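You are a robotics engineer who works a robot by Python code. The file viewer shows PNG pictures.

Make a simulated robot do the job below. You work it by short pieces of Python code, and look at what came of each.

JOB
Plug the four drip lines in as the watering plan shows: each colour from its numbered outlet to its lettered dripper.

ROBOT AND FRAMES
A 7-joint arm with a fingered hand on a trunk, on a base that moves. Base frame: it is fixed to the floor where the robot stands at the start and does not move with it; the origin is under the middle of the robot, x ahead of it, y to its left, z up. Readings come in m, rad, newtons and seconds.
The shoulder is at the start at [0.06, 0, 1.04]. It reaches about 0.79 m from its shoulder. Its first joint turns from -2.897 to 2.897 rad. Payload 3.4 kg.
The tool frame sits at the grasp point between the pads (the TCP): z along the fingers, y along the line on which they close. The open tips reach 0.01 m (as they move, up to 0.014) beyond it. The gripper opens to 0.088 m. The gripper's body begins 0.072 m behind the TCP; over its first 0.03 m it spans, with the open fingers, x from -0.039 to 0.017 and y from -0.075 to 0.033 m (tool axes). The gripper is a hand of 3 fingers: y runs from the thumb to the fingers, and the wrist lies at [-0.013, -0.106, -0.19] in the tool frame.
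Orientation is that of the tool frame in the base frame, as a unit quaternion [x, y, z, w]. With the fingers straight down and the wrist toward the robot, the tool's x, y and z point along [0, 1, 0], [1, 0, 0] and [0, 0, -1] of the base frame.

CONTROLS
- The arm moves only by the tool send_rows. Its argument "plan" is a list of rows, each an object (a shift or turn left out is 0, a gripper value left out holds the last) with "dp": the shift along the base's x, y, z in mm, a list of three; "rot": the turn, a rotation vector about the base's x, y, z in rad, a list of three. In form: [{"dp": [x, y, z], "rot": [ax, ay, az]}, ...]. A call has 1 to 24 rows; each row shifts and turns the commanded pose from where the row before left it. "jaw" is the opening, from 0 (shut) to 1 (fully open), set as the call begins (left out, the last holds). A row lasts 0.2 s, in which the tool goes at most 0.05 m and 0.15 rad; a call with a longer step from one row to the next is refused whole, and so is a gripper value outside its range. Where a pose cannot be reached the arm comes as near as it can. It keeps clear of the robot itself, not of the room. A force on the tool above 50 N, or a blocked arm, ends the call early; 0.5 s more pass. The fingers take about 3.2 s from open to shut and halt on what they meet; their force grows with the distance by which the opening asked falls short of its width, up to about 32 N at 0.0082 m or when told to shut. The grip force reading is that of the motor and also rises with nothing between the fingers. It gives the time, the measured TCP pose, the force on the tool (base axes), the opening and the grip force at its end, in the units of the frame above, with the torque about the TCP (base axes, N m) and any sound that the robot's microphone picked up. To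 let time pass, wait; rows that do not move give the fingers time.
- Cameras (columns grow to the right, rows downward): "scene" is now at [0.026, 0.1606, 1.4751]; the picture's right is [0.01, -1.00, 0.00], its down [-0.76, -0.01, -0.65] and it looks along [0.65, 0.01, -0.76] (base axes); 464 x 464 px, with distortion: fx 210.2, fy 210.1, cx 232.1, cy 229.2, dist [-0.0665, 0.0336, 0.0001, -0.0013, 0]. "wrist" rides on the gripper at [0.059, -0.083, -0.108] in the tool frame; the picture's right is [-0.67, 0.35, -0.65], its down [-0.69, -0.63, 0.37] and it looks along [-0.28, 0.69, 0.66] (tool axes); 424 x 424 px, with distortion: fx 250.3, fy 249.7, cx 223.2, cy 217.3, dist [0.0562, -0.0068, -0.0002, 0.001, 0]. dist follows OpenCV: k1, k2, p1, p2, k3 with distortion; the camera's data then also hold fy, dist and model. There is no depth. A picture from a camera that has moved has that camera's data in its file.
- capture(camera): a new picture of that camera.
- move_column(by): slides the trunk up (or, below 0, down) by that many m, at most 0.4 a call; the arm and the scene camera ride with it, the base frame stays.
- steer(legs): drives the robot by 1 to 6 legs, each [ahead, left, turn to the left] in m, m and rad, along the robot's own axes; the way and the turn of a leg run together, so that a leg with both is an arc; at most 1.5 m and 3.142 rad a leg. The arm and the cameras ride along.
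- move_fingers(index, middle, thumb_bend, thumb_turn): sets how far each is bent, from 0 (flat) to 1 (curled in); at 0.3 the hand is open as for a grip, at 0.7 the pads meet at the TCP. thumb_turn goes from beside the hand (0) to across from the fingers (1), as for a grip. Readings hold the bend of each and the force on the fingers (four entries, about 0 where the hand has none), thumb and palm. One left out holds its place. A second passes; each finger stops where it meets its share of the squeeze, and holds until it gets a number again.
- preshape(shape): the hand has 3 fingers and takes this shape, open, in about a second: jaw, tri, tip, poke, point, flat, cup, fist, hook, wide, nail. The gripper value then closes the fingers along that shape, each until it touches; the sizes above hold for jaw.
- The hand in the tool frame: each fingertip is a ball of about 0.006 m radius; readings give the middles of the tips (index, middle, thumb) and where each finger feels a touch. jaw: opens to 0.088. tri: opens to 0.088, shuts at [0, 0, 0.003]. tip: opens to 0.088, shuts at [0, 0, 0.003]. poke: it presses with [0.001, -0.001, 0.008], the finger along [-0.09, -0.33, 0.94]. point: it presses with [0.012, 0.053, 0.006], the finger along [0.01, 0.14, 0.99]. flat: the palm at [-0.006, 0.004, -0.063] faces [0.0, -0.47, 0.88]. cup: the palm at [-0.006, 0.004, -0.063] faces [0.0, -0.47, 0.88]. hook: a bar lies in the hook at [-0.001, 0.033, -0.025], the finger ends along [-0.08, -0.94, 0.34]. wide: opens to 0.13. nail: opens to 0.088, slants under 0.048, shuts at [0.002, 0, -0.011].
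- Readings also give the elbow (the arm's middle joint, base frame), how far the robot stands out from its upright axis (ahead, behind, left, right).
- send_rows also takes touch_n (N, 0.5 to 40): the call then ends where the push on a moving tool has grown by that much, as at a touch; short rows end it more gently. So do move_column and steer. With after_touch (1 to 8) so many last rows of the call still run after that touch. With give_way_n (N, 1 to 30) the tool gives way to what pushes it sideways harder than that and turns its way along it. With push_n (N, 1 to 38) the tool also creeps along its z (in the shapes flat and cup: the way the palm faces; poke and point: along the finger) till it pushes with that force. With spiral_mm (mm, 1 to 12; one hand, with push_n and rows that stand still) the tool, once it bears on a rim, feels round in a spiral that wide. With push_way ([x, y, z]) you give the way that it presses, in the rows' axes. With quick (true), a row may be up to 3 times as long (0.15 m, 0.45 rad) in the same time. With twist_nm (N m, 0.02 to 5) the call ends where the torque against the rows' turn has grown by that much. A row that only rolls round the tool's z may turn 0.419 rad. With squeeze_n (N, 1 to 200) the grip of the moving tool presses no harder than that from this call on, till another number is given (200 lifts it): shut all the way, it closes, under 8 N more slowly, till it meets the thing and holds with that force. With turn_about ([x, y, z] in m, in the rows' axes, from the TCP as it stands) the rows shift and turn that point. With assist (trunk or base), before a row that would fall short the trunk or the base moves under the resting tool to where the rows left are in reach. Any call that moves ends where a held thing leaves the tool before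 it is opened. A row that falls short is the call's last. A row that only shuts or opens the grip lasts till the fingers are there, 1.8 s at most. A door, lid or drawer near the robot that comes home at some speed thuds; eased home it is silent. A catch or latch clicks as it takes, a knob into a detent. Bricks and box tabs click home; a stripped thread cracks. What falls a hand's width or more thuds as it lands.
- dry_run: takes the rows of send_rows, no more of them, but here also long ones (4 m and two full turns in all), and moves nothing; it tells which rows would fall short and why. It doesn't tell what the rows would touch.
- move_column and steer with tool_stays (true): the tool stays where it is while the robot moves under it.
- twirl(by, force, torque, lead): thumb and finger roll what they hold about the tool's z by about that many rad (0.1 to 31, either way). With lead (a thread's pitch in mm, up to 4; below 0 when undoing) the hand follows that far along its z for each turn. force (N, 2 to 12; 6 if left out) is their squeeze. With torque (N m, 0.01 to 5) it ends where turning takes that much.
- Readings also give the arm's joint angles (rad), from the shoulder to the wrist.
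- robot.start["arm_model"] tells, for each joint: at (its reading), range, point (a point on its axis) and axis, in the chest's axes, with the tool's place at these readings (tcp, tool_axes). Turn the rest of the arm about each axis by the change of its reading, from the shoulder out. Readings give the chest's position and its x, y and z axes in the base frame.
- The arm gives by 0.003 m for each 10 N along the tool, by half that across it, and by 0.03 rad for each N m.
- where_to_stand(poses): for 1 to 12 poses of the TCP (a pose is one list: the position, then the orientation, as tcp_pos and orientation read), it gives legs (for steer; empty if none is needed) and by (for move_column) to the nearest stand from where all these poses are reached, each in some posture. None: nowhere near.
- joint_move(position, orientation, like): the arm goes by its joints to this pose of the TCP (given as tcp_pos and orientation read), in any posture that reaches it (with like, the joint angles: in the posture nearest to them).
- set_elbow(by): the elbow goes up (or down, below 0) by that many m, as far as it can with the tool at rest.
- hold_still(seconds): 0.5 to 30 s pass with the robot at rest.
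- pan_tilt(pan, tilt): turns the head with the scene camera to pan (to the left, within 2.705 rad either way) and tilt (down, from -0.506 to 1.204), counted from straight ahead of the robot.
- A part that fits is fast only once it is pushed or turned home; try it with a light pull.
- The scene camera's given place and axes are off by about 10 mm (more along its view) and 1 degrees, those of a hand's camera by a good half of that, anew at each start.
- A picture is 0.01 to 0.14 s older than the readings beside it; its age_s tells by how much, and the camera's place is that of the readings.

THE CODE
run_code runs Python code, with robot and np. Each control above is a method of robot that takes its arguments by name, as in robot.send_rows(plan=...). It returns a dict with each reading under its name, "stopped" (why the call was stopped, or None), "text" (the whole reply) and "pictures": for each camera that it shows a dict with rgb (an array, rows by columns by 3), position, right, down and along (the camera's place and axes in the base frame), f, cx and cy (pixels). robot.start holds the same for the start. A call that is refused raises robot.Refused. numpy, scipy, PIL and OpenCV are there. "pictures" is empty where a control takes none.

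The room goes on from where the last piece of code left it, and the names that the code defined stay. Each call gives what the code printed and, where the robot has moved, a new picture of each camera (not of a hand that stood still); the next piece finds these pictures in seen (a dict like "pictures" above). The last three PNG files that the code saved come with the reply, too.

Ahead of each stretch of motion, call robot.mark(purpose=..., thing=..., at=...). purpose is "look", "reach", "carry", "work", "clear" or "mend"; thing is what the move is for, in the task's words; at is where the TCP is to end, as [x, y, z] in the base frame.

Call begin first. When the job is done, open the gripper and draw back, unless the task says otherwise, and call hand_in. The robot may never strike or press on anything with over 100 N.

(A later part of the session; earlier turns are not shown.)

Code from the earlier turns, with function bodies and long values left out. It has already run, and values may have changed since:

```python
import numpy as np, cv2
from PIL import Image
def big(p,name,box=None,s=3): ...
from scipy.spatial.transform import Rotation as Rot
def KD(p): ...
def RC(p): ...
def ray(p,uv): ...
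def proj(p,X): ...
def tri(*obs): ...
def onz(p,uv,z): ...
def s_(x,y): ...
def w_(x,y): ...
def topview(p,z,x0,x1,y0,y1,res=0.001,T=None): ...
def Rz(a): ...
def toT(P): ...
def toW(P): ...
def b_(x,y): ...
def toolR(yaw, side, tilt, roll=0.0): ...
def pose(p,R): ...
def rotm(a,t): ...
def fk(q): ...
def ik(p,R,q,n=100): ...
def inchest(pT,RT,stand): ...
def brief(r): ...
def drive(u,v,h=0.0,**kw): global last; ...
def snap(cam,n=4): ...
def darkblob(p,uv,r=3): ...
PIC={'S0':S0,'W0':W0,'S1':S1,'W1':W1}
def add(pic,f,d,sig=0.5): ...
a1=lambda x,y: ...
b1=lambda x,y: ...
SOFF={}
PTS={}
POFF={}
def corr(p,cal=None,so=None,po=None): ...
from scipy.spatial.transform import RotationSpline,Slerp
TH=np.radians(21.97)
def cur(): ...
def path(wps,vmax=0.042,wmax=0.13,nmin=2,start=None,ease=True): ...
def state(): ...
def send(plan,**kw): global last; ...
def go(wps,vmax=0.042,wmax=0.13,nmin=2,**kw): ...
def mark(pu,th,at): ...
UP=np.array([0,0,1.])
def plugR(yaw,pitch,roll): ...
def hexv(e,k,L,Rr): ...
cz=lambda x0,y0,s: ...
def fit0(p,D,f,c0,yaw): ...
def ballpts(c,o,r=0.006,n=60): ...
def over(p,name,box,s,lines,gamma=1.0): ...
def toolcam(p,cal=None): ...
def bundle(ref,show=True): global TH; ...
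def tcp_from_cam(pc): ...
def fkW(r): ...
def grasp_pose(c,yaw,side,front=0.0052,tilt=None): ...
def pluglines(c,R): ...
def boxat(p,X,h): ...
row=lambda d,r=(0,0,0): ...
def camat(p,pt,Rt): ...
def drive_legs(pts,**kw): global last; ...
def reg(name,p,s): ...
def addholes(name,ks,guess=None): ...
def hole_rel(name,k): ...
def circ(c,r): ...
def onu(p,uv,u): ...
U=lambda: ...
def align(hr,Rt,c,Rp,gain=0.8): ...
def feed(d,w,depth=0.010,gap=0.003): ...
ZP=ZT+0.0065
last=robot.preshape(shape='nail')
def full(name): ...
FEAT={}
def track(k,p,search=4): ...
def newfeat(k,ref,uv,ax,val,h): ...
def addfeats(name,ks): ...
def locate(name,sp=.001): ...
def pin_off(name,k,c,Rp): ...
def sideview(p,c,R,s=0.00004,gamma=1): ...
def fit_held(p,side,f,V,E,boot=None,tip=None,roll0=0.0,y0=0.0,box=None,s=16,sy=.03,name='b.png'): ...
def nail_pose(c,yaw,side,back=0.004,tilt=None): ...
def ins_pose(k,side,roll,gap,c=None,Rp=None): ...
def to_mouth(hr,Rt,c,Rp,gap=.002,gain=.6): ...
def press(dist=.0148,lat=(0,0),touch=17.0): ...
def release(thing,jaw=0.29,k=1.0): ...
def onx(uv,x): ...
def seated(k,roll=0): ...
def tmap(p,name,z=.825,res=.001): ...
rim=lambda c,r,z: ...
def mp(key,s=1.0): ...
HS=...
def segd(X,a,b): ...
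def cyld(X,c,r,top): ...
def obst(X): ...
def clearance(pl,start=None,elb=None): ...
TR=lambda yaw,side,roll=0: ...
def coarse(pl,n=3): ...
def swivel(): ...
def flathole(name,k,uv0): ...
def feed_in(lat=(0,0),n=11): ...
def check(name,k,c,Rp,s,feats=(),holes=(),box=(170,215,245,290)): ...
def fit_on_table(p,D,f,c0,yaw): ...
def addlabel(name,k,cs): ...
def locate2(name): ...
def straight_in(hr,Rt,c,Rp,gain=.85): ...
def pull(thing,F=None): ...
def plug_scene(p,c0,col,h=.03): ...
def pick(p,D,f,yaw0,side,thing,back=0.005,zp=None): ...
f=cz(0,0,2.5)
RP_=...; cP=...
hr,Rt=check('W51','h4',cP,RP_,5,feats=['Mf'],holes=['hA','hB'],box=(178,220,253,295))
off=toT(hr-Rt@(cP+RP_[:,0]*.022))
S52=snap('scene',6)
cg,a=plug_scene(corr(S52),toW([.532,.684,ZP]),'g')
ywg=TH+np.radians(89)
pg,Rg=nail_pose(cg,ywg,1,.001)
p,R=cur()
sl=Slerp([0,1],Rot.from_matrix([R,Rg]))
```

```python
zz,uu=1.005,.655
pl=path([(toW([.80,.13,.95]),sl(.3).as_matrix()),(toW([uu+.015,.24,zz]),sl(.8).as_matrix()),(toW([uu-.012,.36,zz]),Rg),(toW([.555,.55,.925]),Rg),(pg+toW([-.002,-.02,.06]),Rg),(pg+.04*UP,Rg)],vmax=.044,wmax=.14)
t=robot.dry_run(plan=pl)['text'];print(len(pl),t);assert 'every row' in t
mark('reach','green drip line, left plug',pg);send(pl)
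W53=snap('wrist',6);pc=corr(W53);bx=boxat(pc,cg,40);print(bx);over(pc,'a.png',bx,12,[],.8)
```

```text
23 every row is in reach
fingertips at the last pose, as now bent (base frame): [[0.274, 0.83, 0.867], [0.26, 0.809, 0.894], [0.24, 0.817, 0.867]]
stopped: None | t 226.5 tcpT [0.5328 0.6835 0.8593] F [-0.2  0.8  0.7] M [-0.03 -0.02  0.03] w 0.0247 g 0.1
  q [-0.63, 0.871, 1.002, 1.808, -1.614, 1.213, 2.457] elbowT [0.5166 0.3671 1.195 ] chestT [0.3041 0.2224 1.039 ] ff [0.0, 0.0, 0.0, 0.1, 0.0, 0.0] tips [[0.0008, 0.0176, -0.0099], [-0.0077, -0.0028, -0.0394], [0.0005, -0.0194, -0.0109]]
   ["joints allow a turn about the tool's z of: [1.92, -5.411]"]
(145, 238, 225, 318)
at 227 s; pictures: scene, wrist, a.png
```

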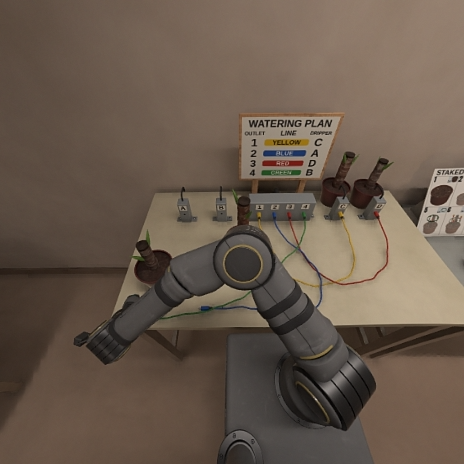

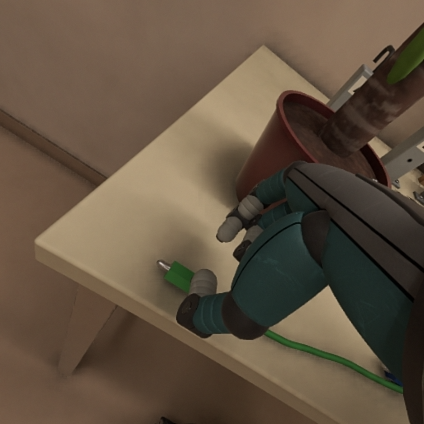

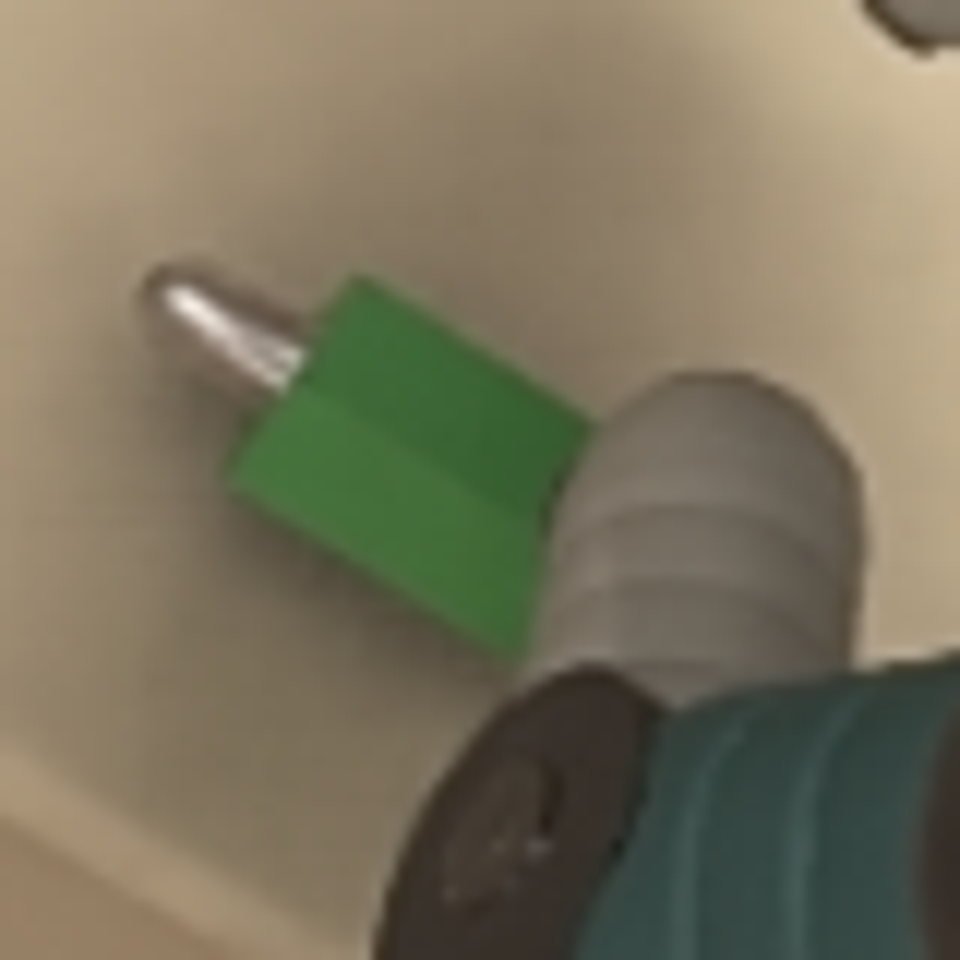

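```python
print({k:toT(v).round(4) for k,v in PTS.items()})
big(W53,'a.png',(145,238,215,308),12)
```

```text
{'h1': array([0.926 , 0.2857, 0.8695]), 'h2': array([0.926 , 0.2257, 0.8697]), 'h3': array([0.9261, 0.1658, 0.8696]), 'h4': array([0.9261, 0.1061, 0.8698]), 'hC': array([ 0.9261, -0.0444,  0.8696]), 'hD': array([ 0.926 , -0.1941,  0.8696]), 'l1': array([0.9276, 0.2864, 0.902 ]), 'l4': array([0.9287, 0.1058, 0.9024]), 'lC': array([ 0.9267, -0.0434,  0.9032]), 'lD': array([ 0.9294, -0.1944,  0.9023]), 'yL': array([0.6957, 0.5072, 0.8278]), 'yR': array([ 0.6945, -0.2486,  0.8278]), 'rL': array([0.6177, 0.4381, 0.8278]), 'rR': array([ 0.6567, -0.3162,  0.8278]), 'bL': array([0.56  , 0.4792, 0.8278]), 'bR': array([ 0.5595, -0.2765,  0.8278]), 'gL': array([0.5319, 0.7075, 0.8278]), 'gR': array([ 0.5325, -0.0487,  0.8278]), 'tBL': array([1.1243, 0.767 , 0.8196]), 'tBR': array([ 1.1256, -0.3775,  0.8195]), 'tFR': array([ 0.5092, -0.3759,  0.8195]), 'sBR': array([1.031 , 0.0285, 0.9547]), 'sTR': array([1.0429, 0.0231, 1.2083]), 'Ctop': array([ 1.0365, -0.055 ,  1.0624]), 'Dtop': array([ 1.0373, -0.1932,  1.037 ]), 'hA': array([0.9261, 0.5853, 0.8696]), 'hB': array([0.926 , 0.4354, 0.8696]), 'Btop': array([0.7739, 0.3578, 1.0731]), 'Atop': array([0.6682, 0.639 , 1.0114]), 'lA': array([0.926 , 0.5856, 0.9029]), 'fR': array([ 0.5323, -0.323 , -0.    ]), 'fL': array([ 0.5376,  0.718 , -0.    ]), 'tFL': array([0.5068, 0.765 , 0.8196]), 'Ctr': array([ 0.9258, -0.0597,  0.9168]), 'Cbr': array([ 0.9262, -0.0592,  0.8911]), 'Cbolt': array([ 0.9489, -0.0753,  0.8219]), 'Cf': array([ 0.9342, -0.085 ,  0.8201]), 'Dbr': array([ 0.9273, -0.2094,  0.8911]), 'Dtr': array([ 0.9267, -0.2091,  0.9163]), 'Dtl': array([ 0.9272, -0.1791,  0.9165]), 'Dbl': array([ 0.9272, -0.1796,  0.8909]), 'Df':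 array([ 0.9336, -0.2357,  0.8207]), 'Df2': array([ 0.9568, -0.2356,  0.8223]), 'Bf': array([0.9329, 0.3918, 0.824 ]), 'Bbolt': array([0.9456, 0.4045, 0.8255]), 'L3_-1_1': array([0.9258, 0.1508, 0.9168]), 'L3_-1_0': array([0.9258, 0.1508, 0.8912]), 'L3_1_0': array([0.9258, 0.1809, 0.8912]), 'L3_1_1': array([0.9258, 0.1809, 0.9168]), 'L2_1_0': array([0.9257, 0.2408, 0.8913]), 'L2_-1_0': array([0.9257, 0.2107, 0.8913]), 'L2_-1_1': array([0.9257, 0.2107, 0.9169]), 'L4_1_0': array([0.9258, 0.1211, 0.8914]), 'L4_-1_0': array([0.9258, 0.091 , 0.8914]), 'L4_-1_1': array([0.9258, 0.091 , 0.917 ]), 'L4_1_1': array([0.9258, 0.1211, 0.917 ]), 'Mf': array([0.9429, 0.0447, 0.823 ])}
at 227 s; pictures: a.png
```

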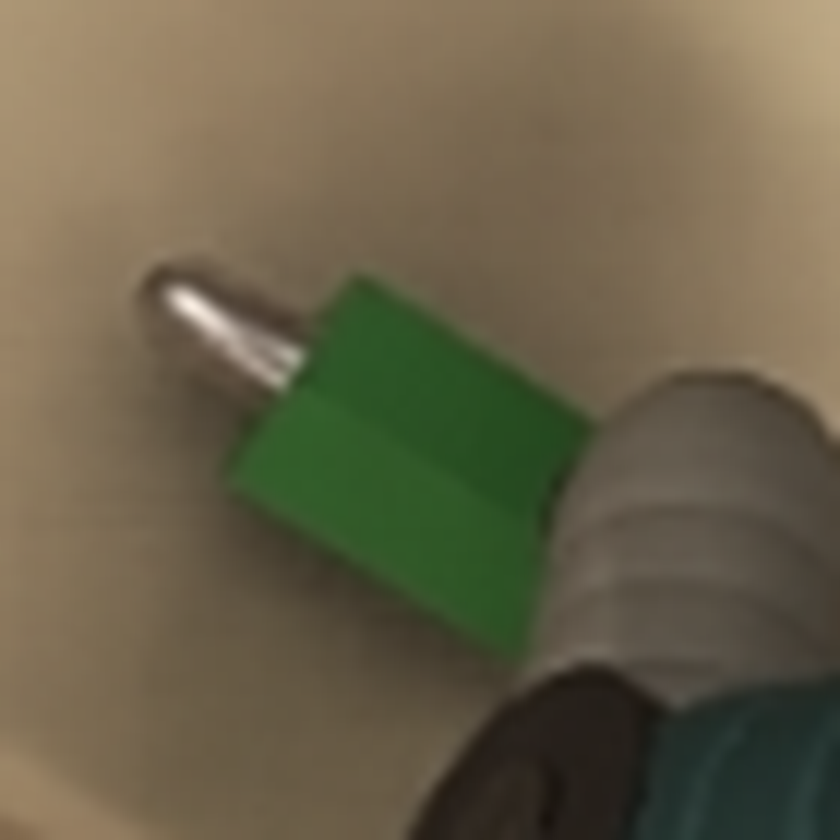

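```python
pick(W53,{(1,0):(222,485),(1,1):(298,382),(1,2):(360,268),'tip':(147,282),('e',0):(518,670),('e',1):(540,530),('e',2):(602,428)},cz(145,238,12),ywg,1,'green drip line, left plug',back=.001)
W54=snap('wrist',4);S54=snap('scene',4)
over(toolcam(W54),'a.png',(170,215,245,290),14,[],.7)
tmap(corr(S54),'b.png')
big(S54,'c.png',(0,0,464,464),2)
```

```text
plugT [0.5316 0.6837 0.827 ] yaw 89.5 scale 1.005 rms 0.27
d [ 0.0009  0.0007 -0.0415] w [ 0.0036 -0.0003  0.0089]
stopped: stopped in row 9: the force on the tool changed by as much as was asked; the commanded pose now lies on the row's line, as far along as the tool got | t 229.4 tcpT [0.5334 0.6817 0.8162] F [-0.5  0.4  1. ] M [-0.03 -0.02 -0.02] w 0.0237 g 0.1
  q [-0.681, 0.949, 0.918, 1.805, -1.7, 1.173, 2.534] elbowT [0.5198 0.3845 1.1733] chestT [0.3041 0.2224 1.0389] ff [0.0, 0.0, 0.0, 0.0, 0.0, 0.0] tips [[0.0024, 0.0178, -0.0113], [-0.0077, -0.0028, -0.0394], [0.0012, -0.019, -0.0123]]
   ["joints allow a turn about the tool's z of: [1.92, -5.411]", "stopped in row 9: the force on the tool changed by as much as was asked; the commanded pose now lies on the row's line, as far along as the tool got"]
stopped: None | t 230.1 tcpT [0.5343 0.6823 0.8164] F [-0.5 -0.7  3.8] M [ 0.02 -0.02  0.  ] w 0.0244 g 0.1
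  q [-0.682, 0.953, 0.915, 1.801, -1.702, 1.173, 2.534] elbowT [0.5223 0.3845 1.1739] chestT [0.304  0.2221 1.039 ] ff [1.2, 0.1, 0.0, 0.1, 2.1, 0.0] tips [[0.0024, 0.0178, -0.0113], [-0.0077, -0.0028, -0.0394], [0.0012, -0.019, -0.0121]]
   ['mean force: [-0.31, -0.38, 1.78]', 'touch: [[-0.0019, 0.0134, -0.0055], -, [-0.0026, -0.0167, -0.0043]]', "joints allow a turn about the tool's z of: [1.92, -5.411]"]
stopped: None | t 232.1 tcpT [0.5339 0.6844 0.8142] F [-1.1  0.1  3.9] M [0.01 0.02 0.01] w 0.0097 g 12.1
  q [-0.684, 0.955, 0.913, 1.801, -1.703, 1.171, 2.538] elbowT [0.5223 0.3845 1.1739] chestT [0.3039 0.222  1.039 ] ff [9.2, 0.0, 0.0, 0.1, 12.3, 0.0] tips [[0.0032, 0.0083, -0.0115], [-0.0071, -0.0026, -0.0488], [0.0022, -0.012, -0.0131]]
   ['mean force: [-0.95, -0.33, 3.1]', 'touch: [[0.0035, 0.0048, -0.0125], -, [0.0003, -0.0087, -0.01]]', "joints allow a turn about the tool's z of: [1.92, -5.411]"]
at 232 s; pictures: scene, wrist, a.png, b.png, c.png
```

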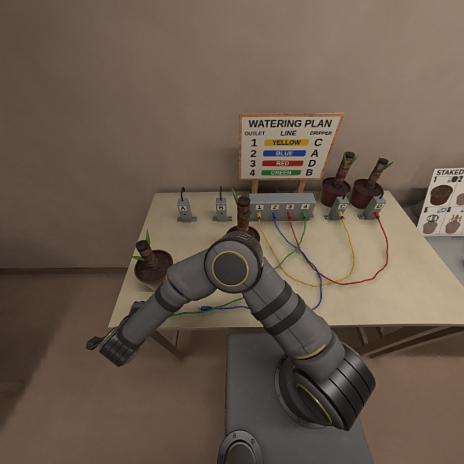

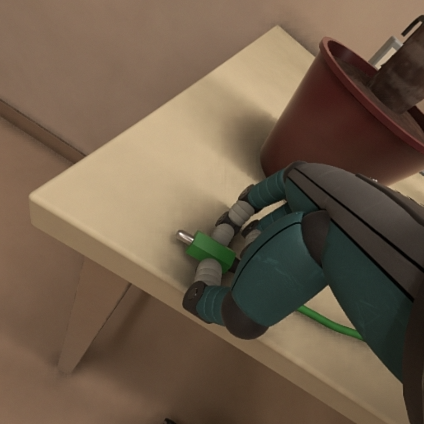

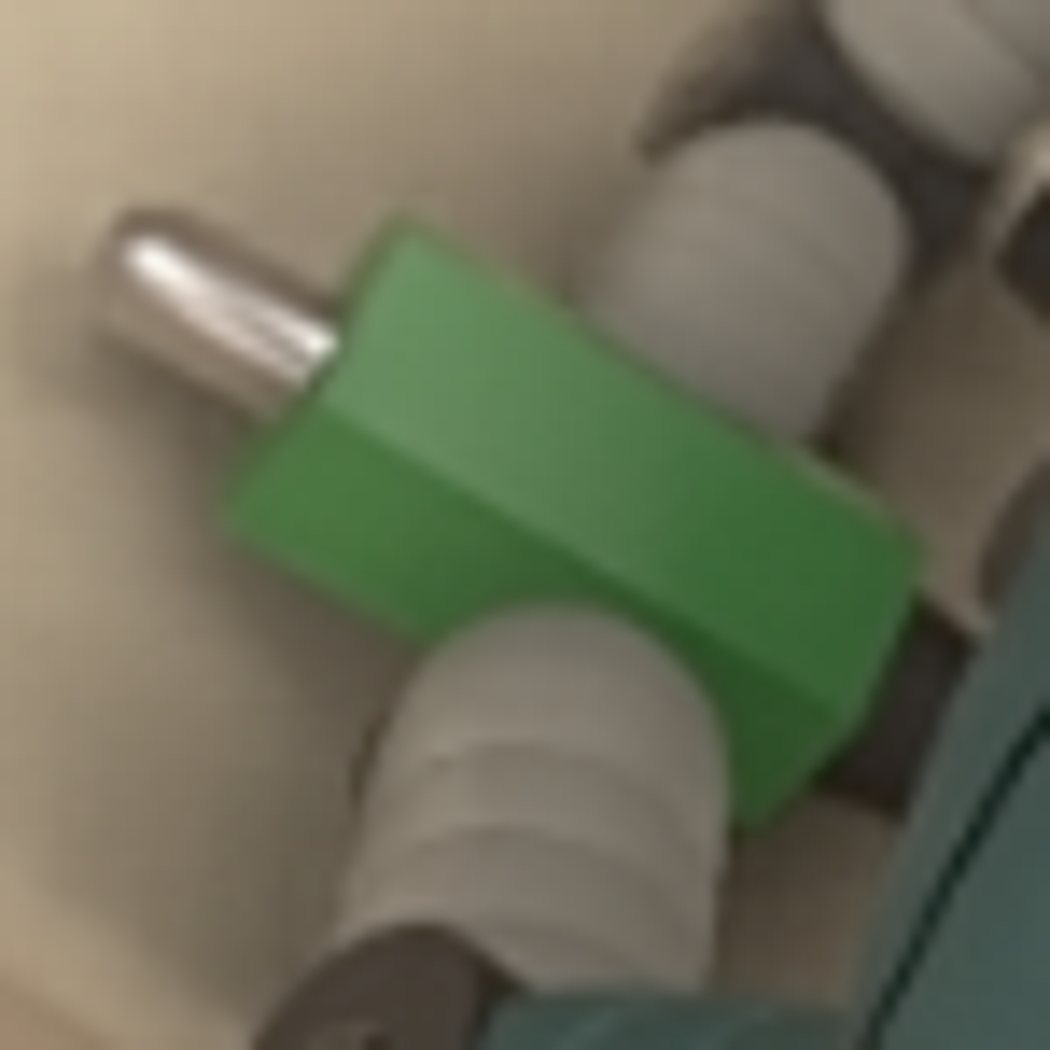

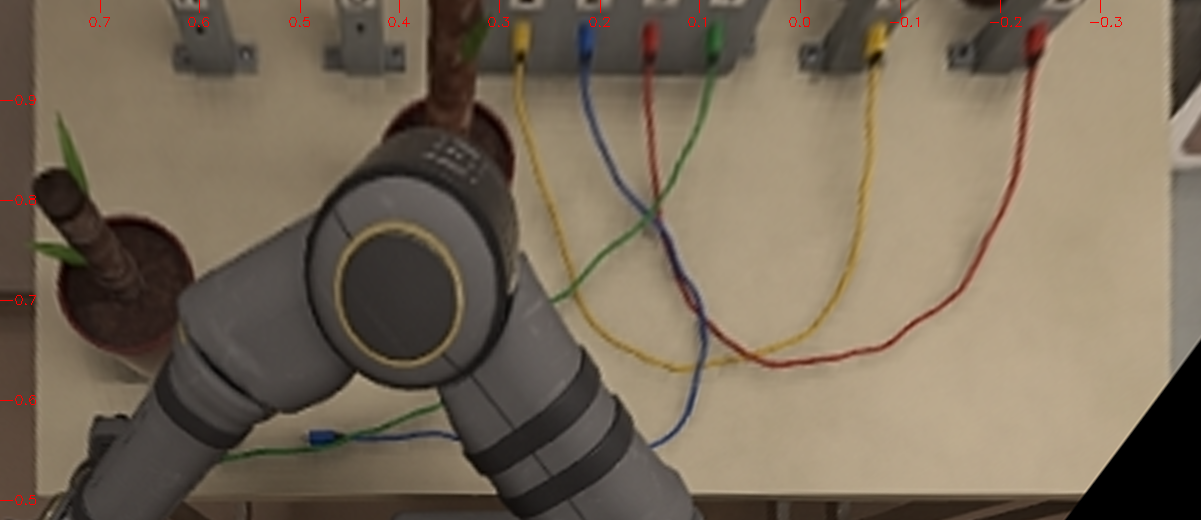

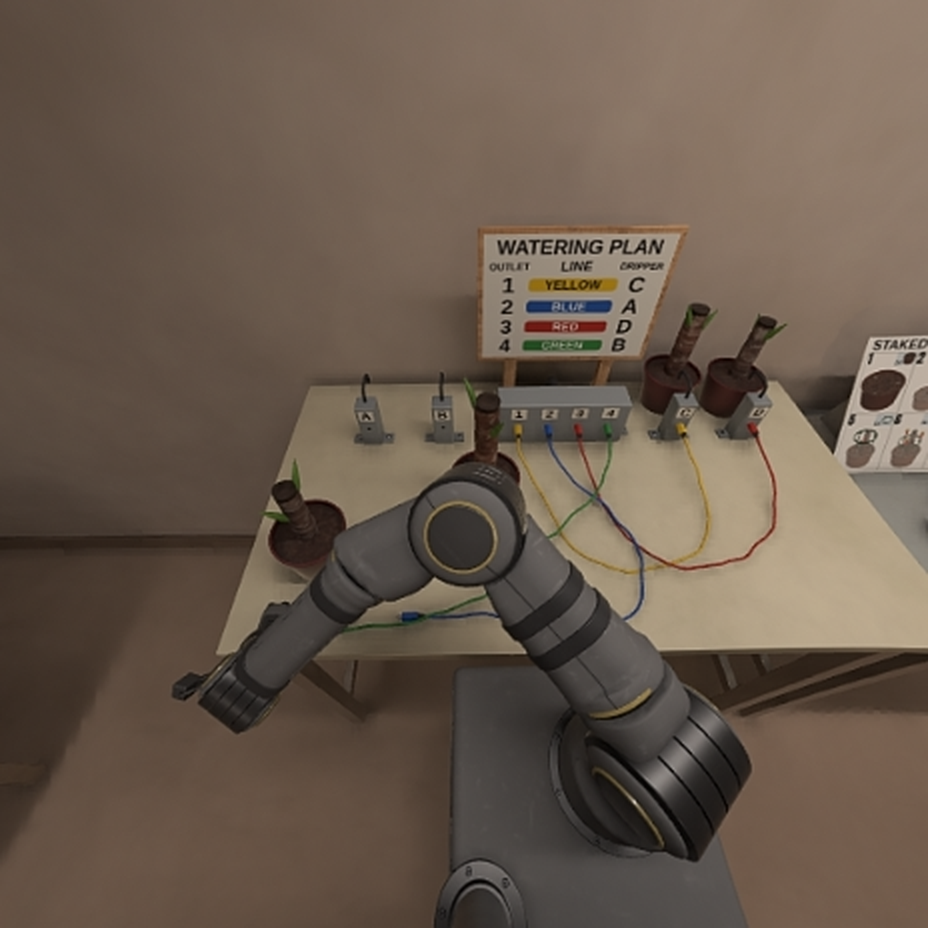

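```python
cP,RP_=fit_held(W54,1,cz(170,215,14),{(1,0):(400,208),(1,1):(318,398),(1,2):(220,515),(-1,0):(925,545),(-1,1):(845,722),(-1,2):(752,835)},[(0,(650,365))],y0=-.0020,roll0=-.25,box=(170,215,245,290),s=14)
p,R=cur()
wps=[(toW([.538,.665,.885]),TR(86,1)),(toW([.575,.57,.945]),TR(68,1)),(toW([.66,.50,.965]),TR(38,1)),(toW([.735,.485,.96]),TR(18,1))]
pl=[row([0,0,.003]),row([0,0,.007])]+path(wps,vmax=.03,start=(p+.01*UP,R))
print(len(pl));clearance(pl,elb=(-20,0,20));print(robot.dry_run(plan=pl)['text'],swivel())
print(HS)
```

```text
held: c [  6.4  -2.5 -14. ] yaw,pitch,roll [  -3.9   10.1 -174.9] res [ 1.   4.5  0.2 -0.6  1.9 -0.5 -0.8 -0.2 -2.7 -3.7  1.3 -0.9  3.8 -1.5 -2.2]
17
{'potB': (np.float64(0.079), 16, 0), 'stemB': (np.float64(0.067), 16, 2), 'potA': (np.float64(0.032), 4, 2), 'stemA': (np.float64(0.057), 6, 2), 'leafA': (np.float64(0.043), 15, 13)}
every row is in reach
fingertips at the last pose, as now bent (base frame): [[0.522, 0.705, 0.971], [0.501, 0.7, 1.005], [0.508, 0.719, 0.973]] -40.46729002297993
[((0.002, 0.019, -0.011), 0.008), ((0.003, 0.027, -0.019), 0.009), ((0.004, 0.036, -0.036), 0.01), ((0.003, 0.02, -0.07), 0.013), ((0.001, -0.019, -0.011), 0.008), ((0.001, -0.04, -0.022), 0.011), ((0, -0.041, -0.051), 0.014), ((0.002, -0.04, -0.085), 0.018), ((-0.01, 0.012, -0.03), 0.012), ((-0.013, 0.0, -0.088), 0.03), ((-0.013, -0.03, -0.105), 0.032), ((-0.013, -0.064, -0.134), 0.042), ((-0.013, -0.106, -0.19), 0.045), ((0.062, -0.09, -0.115), 0.022), ((0.025, -0.08, -0.13), 0.015), ((0.015, -0.002, -0.008), 0.012), ((-0.012, -0.002, -0.008), 0.012)]
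at 232 s; pictures: scene, wrist, b.png
```

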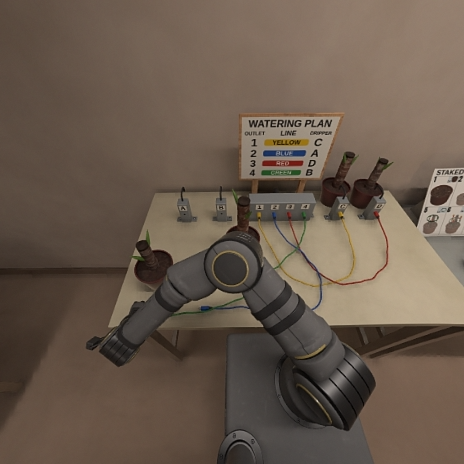

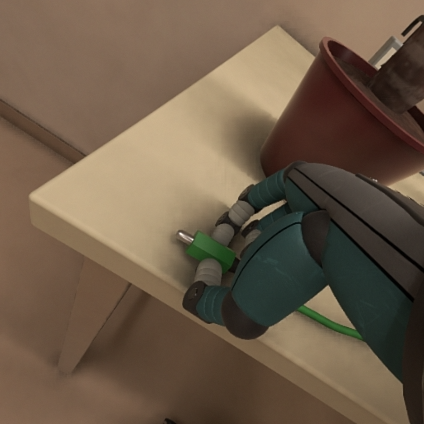

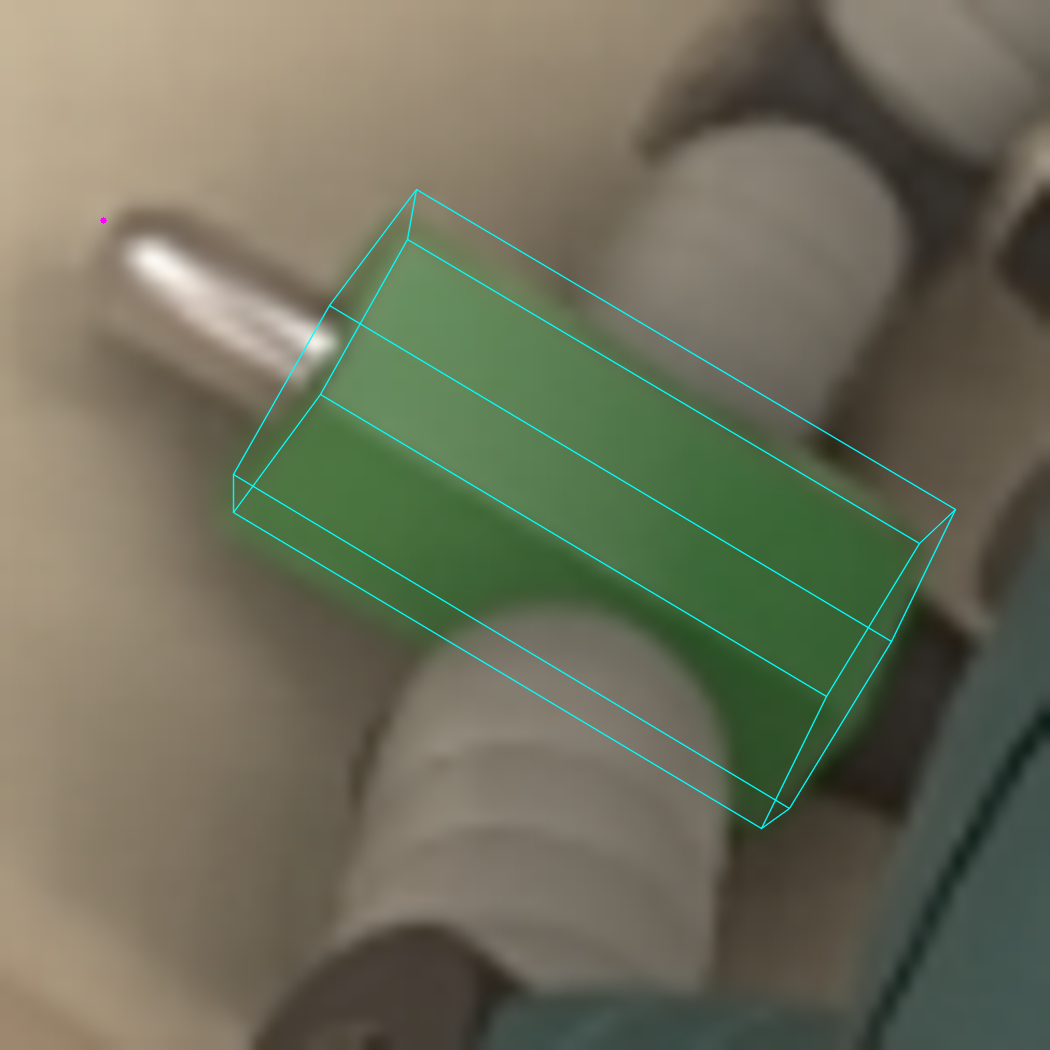

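```python
cP,RP_=fit_held(W54,1,cz(170,215,14),{(1,2):(400,208),(1,1):(318,398),(1,0):(220,515),(-1,2):(925,545),(-1,1):(845,722),(-1,0):(752,835)},[(2,(650,365))],y0=-.0020,roll0=-.25,box=(170,215,245,290),s=14)
clearance(pl,elb=(-60,-40,-20,0))
# second part from stand v=.39
sv=last['chest position'];last['chest position']=toW([.304,.39,1.039])
st2=wps[-1]
pi,Ri=ins_pose('hB',1,0,.040,cP);print(toT(pi))
pl2=path([(toW([.81,.462,.925]),TR(7,1)),(pi,Ri)],vmax=.03,start=st2)
for e in (-40,-20,0,20): clearance(pl2,start=st2,elb=(e,))
pf,Rf=ins_pose('hB',1,0,-.010,cP)
for e in (-40,-20,0,20): clearance([row(pf-pi)],start=(pi,Ri),elb=(e,))
print(np.linalg.norm(toT(pf+Rf@np.array([-.013,-.106,-.19]))-[.365,.39,1.04]))
last['chest position']=sv
```

```text
held: c [  6.5  -2.  -12.8] yaw,pitch,roll [  2.3   0.6 -14.5] res [ 0.7  1.6 -1.1 -2.1 -0.5 -0.6  1.2  0.5  1.7 -0.7 -0.3 -0.4  1.4  0.1  1.3]
{'potB': (np.float64(0.079), 16, 0), 'stemB': (np.float64(0.067), 16, 2), 'potA': (np.float64(0.032), 4, 2), 'stemA': (np.float64(0.057), 6, 2), 'leafA': (np.float64(0.043), 15, 13)}
[0.8608 0.4334 0.8557]
{'potB': (np.float64(0.017), 7, 9), 'stemB': (np.float64(0.044), 7, 9), 'leafB': (np.float64(0.063), 3, 9), 'stemA': (np.float64(0.069), 0, 11), 'leafA': (np.float64(0.051), 3, 12)}
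{'potB': (np.float64(0.017), 7, 9), 'stemB': (np.float64(0.044), 7, 9), 'leafB': (np.float64(0.063), 3, 9), 'stemA': (np.float64(0.069), 0, 11), 'leafA': (np.float64(0.051), 3, 12)}
{'potB': (np.float64(0.017), 7, 9), 'stemB': (np.float64(0.044), 7, 9), 'leafB': (np.float64(0.063), 3, 9), 'stemA': (np.float64(0.069), 0, 11), 'leafA': (np.float64(0.051), 3, 12)}
{'potB': (np.float64(0.017), 7, 9), 'stemB': (np.float64(0.044), 7, 9), 'leafB': (np.float64(0.063), 3, 9), 'stemA': (np.float64(0.069), 0, 11), 'leafA': (np.float64(0.051), 3, 12)}
{'potB': (np.float64(0.046), 0, 9), 'stemB': (np.float64(0.043), 0, 'arm-40'), 'leafB': (np.float64(0.05), 0, 'arm-40')}
{'potB': (np.float64(0.046), 0, 9), 'stemB': (np.float64(0.067), 0, 'arm-20'), 'leafB': (np.float64(0.066), 0, 'arm-20')}
{'potB': (np.float64(0.046), 0, 9), 'stemB': (np.float64(0.079), 0, 9)}
{'potB': (np.float64(0.046), 0, 9), 'stemB': (np.float64(0.079), 0, 9), 'leafA': (np.float64(0.071), 0, 'arm20')}
0.5096290478685019
at 232 s; pictures: b.png
```

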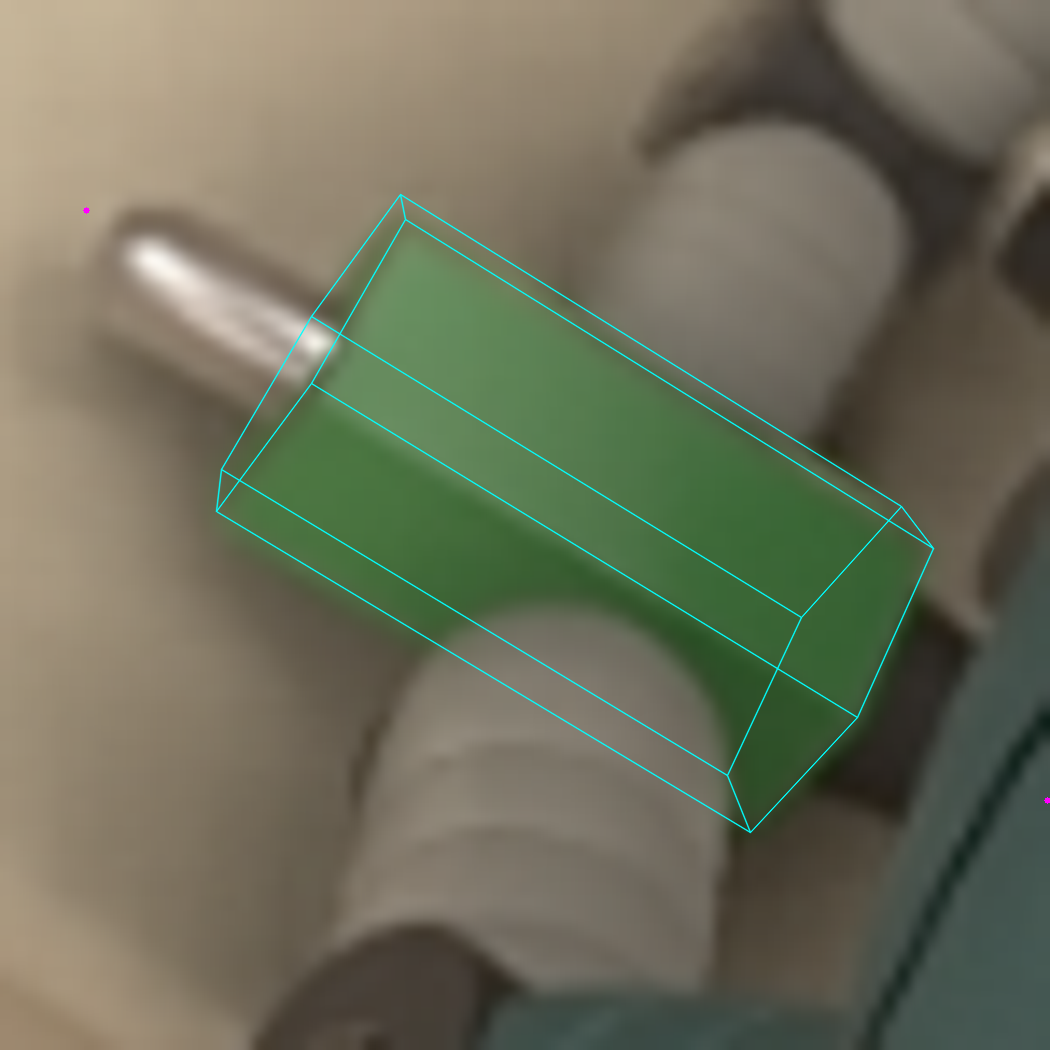

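```python
mark('carry','green drip line, left plug to dripper B',pi)
send(pl,squeeze_n=16)
print(swivel())
S55=snap('scene',3);tmap(corr(S55),'b.png')
```

```text
stopped: None | t 236.7 tcpT [0.7337 0.4834 0.9601] F [-0.3 -0.1  0.1] M [-0.01 -0.01  0.01] w 0.0076 g 7.4
  q [-0.218, 0.679, 0.922, 1.555, -1.11, 1.628, 2.676] elbowT [0.5335 0.2896 1.2263] chestT [0.3044 0.2222 1.0388] ff [7.1, 0.0, 0.0, 0.1, 6.9, 0.0] tips [[0.0032, 0.0089, -0.0097], [-0.0068, -0.0024, -0.049], [0.003, -0.0118, -0.0117]]
   ['touch: [[0.0028, 0.0039, -0.0107], -, [0.0031, -0.0082, -0.0108]]', "joints allow a turn about the tool's z of: [1.571, -6.283]"]
-30.857249120876048
at 237 s; pictures: scene, wrist, b.png
```

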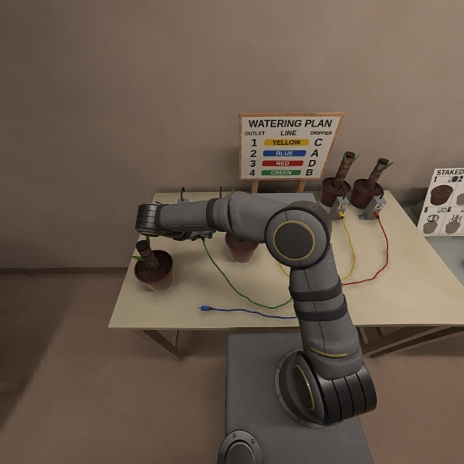

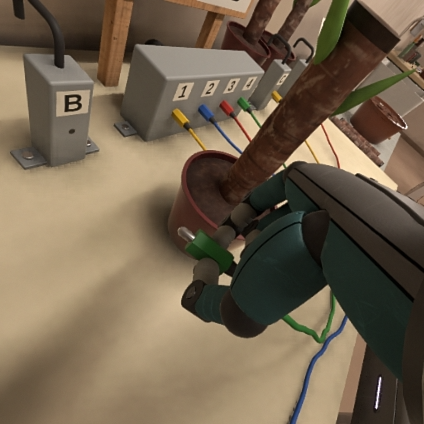

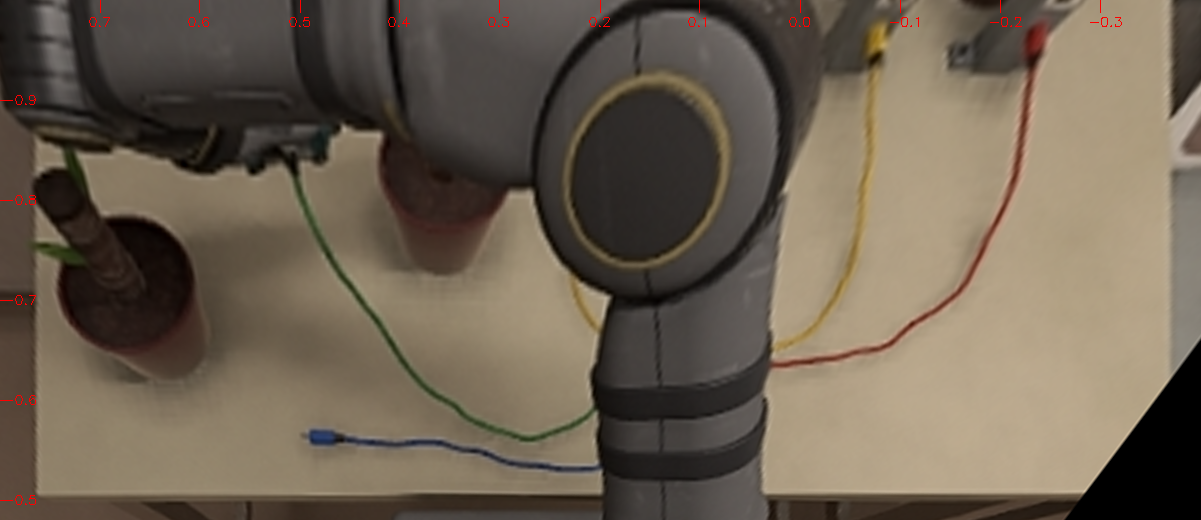

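```python
W55=snap('wrist',4)
over(toolcam(W55),'a.png',(170,215,245,290),14,pluglines(cP,RP_),.7)
over(toolcam(W55),'b.png',(170,215,245,290),14,[],.7)
cb,ywb=plug_scene(corr(S55),toW([.562,.478,ZP]),'b')
print(last['text'])
for n in list(PIC)[-12:]:
    r=PIC[n]['rd'];print(n,r['gripper_width'],r['grasp_force'],r['fingertips'])
```

```text
plug [0.5618 0.4781] 85.39284495139054
time_s: 236.7
tcp_pos: [0.5162, 0.711, 0.9601]
orientation: [0.937, 0.328, 0.115, -0.039]
contact_force: [-0.2, -0.2, 0.1]
wrist_torque: [-0.01, -0.01, 0.01]
gripper_width: 0.0076
grasp_force: 7.4
shape: nail
bend: [0.74, 1.0, 0.5, 1.0]
finger forces: [7.1, 0.0, 0.0, 0.1, 6.9, 0.0]
fingertips: [[0.0032, 0.0089, -0.0097], [-0.0068, -0.0024, -0.049], [0.003, -0.0118, -0.0117]]
touch: [[0.0028, 0.0039, -0.0107], -, [0.0031, -0.0082, -0.0108]]
joint angles: [-0.218, 0.679, 0.922, 1.555, -1.11, 1.628, 2.676]
elbow: [0.3972, 0.4591, 1.2263]
joints allow a turn about the tool's z of: [1.571, -6.283]
trunk travel left (down, up): [-0.512, 0.078]
robot x, y, heading: [0.2066, 0.312, 0.358]
stands out: [0.447, 0.262, 0.396, 0.278]
chest position: [0.2066, 0.3152, 1.0388]
chest axes: [[0.9355, 0.3532, 0.0002], [-0.3532, 0.9355, -0.0011], [-0.0006, 0.0009, 1.0]]
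head pan, tilt: [0.012, 0.86]
W38 0.0065 15.9 [[0.005, 0.0084, -0.011], [-0.0062, -0.0018, -0.0489], [0.0045, -0.0137, -0.0119]]
W39 0.0069 16.0 [[0.005, 0.0084, -0.011], [-0.0062, -0.0018, -0.0489], [0.0045, -0.0137, -0.0119]]
W40 0.0056 23.7 [[0.0025, 0.0064, -0.0111], [-0.0062, -0.0018, -0.0489], [0.0058, -0.0115, -0.0121]]
W43 0.0069 6.8 [[0.0035, 0.0078, -0.0101], [-0.0062, -0.0019, -0.0488], [0.0031, -0.0131, -0.0108]]
W44 0.0069 6.9 [[0.0035, 0.0078, -0.0101], [-0.0062, -0.0019, -0.0488], [0.0031, -0.0131, -0.0108]]
W45 0.0072 16.0 [[0.0044, 0.0081, -0.0111], [-0.0062, -0.0019, -0.0488], [0.0018, -0.0117, -0.0125]]
W46 0.0063 24.2 [[0.0026, 0.0077, -0.0097], [-0.0062, -0.0019, -0.0488], [0.0023, -0.0112, -0.0111]]
S47 0.0258 0.1 [[0.0012, 0.0198, -0.0097], [-0.0068, -0.0035, -0.0401], [0.0021, -0.0188, -0.0128]]
W49 0.0069 7.6 [[0.0037, 0.0084, -0.0101], [-0.0061, -0.0018, -0.0505], [0.0026, -0.0115, -0.0109]]
W50 0.007 6.8 [[0.0037, 0.0084, -0.0101], [-0.0061, -0.0018, -0.0505], [0.0026, -0.0118, -0.0112]]
W51 0.0064 16.3 [[0.0053, 0.0078, -0.0109], [-0.0061, -0.0018, -0.0505], [0.0033, -0.0106, -0.0117]]
W52 0.0062 24.1 [[0.0031, 0.0075, -0.0099], [-0.0073, -0.0023, -0.0497], [0.0026, -0.0109, -0.0117]]
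at 237 s; pictures: a.png, b.png
```

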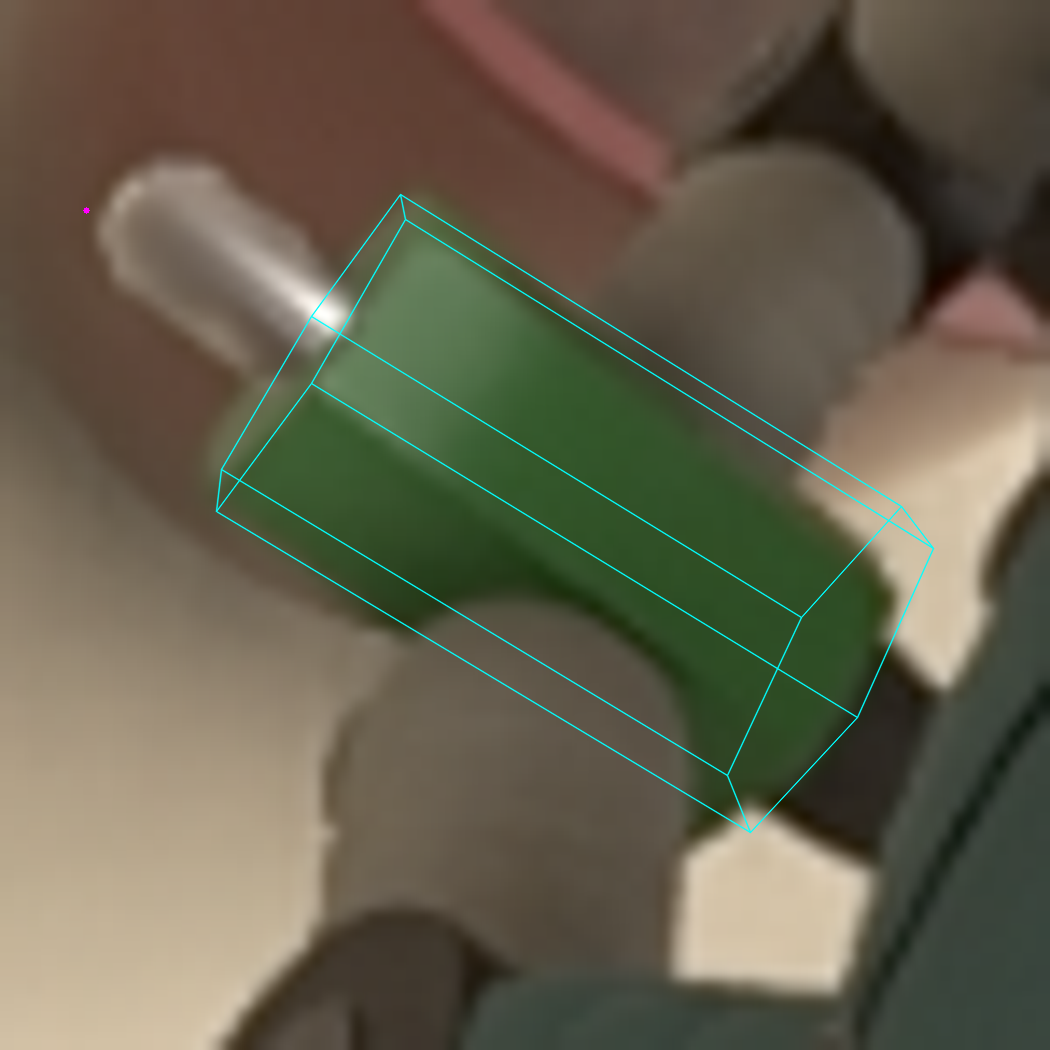

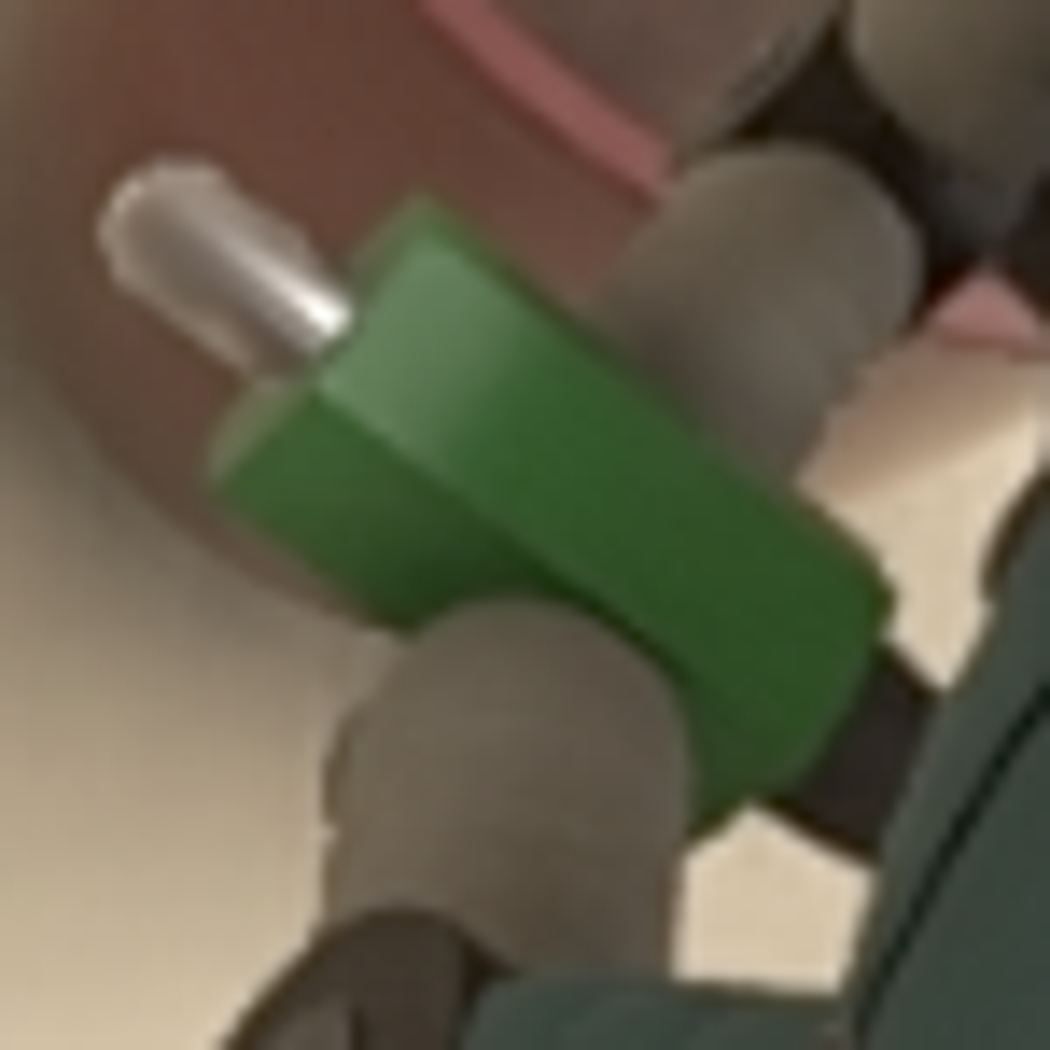

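```python
drive_legs([(.302,.385)],tool_stays=True)
print(swivel())
W56=snap('wrist',4);S56=snap('scene',3)
reg('W56',W56,6);POFF['W56']=np.zeros(6)
pc=corr(W56);print({k:proj(pc,PTS[k])[0].round(1) for k in ('hB','Bf','Bbolt','l1','l4')})
over(pc,'a.png',(0,40,140,180),7,[np.array([PTS[k]]) for k in ('hB','Bf','Bbolt')],.8)
```

```text
stopped: None | t 241.1 tcpT [0.7335 0.484  0.9606] F [-0.4  0.8 -0.2] M [-0.01 -0.02  0.  ] w 0.0077 g 7.4
  q [0.398, 0.199, 1.023, 2.079, -0.955, 1.178, 2.445] elbowT [0.437  0.3859 1.2901] chestT [0.3027 0.3867 1.0379] ff [6.9, 0.0, 0.0, 0.0, 6.9, 0.0] tips [[0.004, 0.0078, -0.0099], [-0.0068, -0.0024, -0.049], [0.003, -0.0118, -0.0117]]
   ['touch: [[0.0031, 0.0048, -0.011], -, [0.0033, -0.0086, -0.0105]]']
base [0.3043 0.3857 0.    ] 0.0007942441569706582 [0.448, 0.264, 0.248, 0.27]
-10.232141676342176
{'hB': array([ 70.4, 129.9]), 'Bf': array([ 99.7, 147.5]), 'Bbolt': array([ 83.9, 141.5]), 'l1': array([180.5,  90.9]), 'l4': array([246.9,  82.4])}
at 241 s; pictures: scene, wrist, a.png
```

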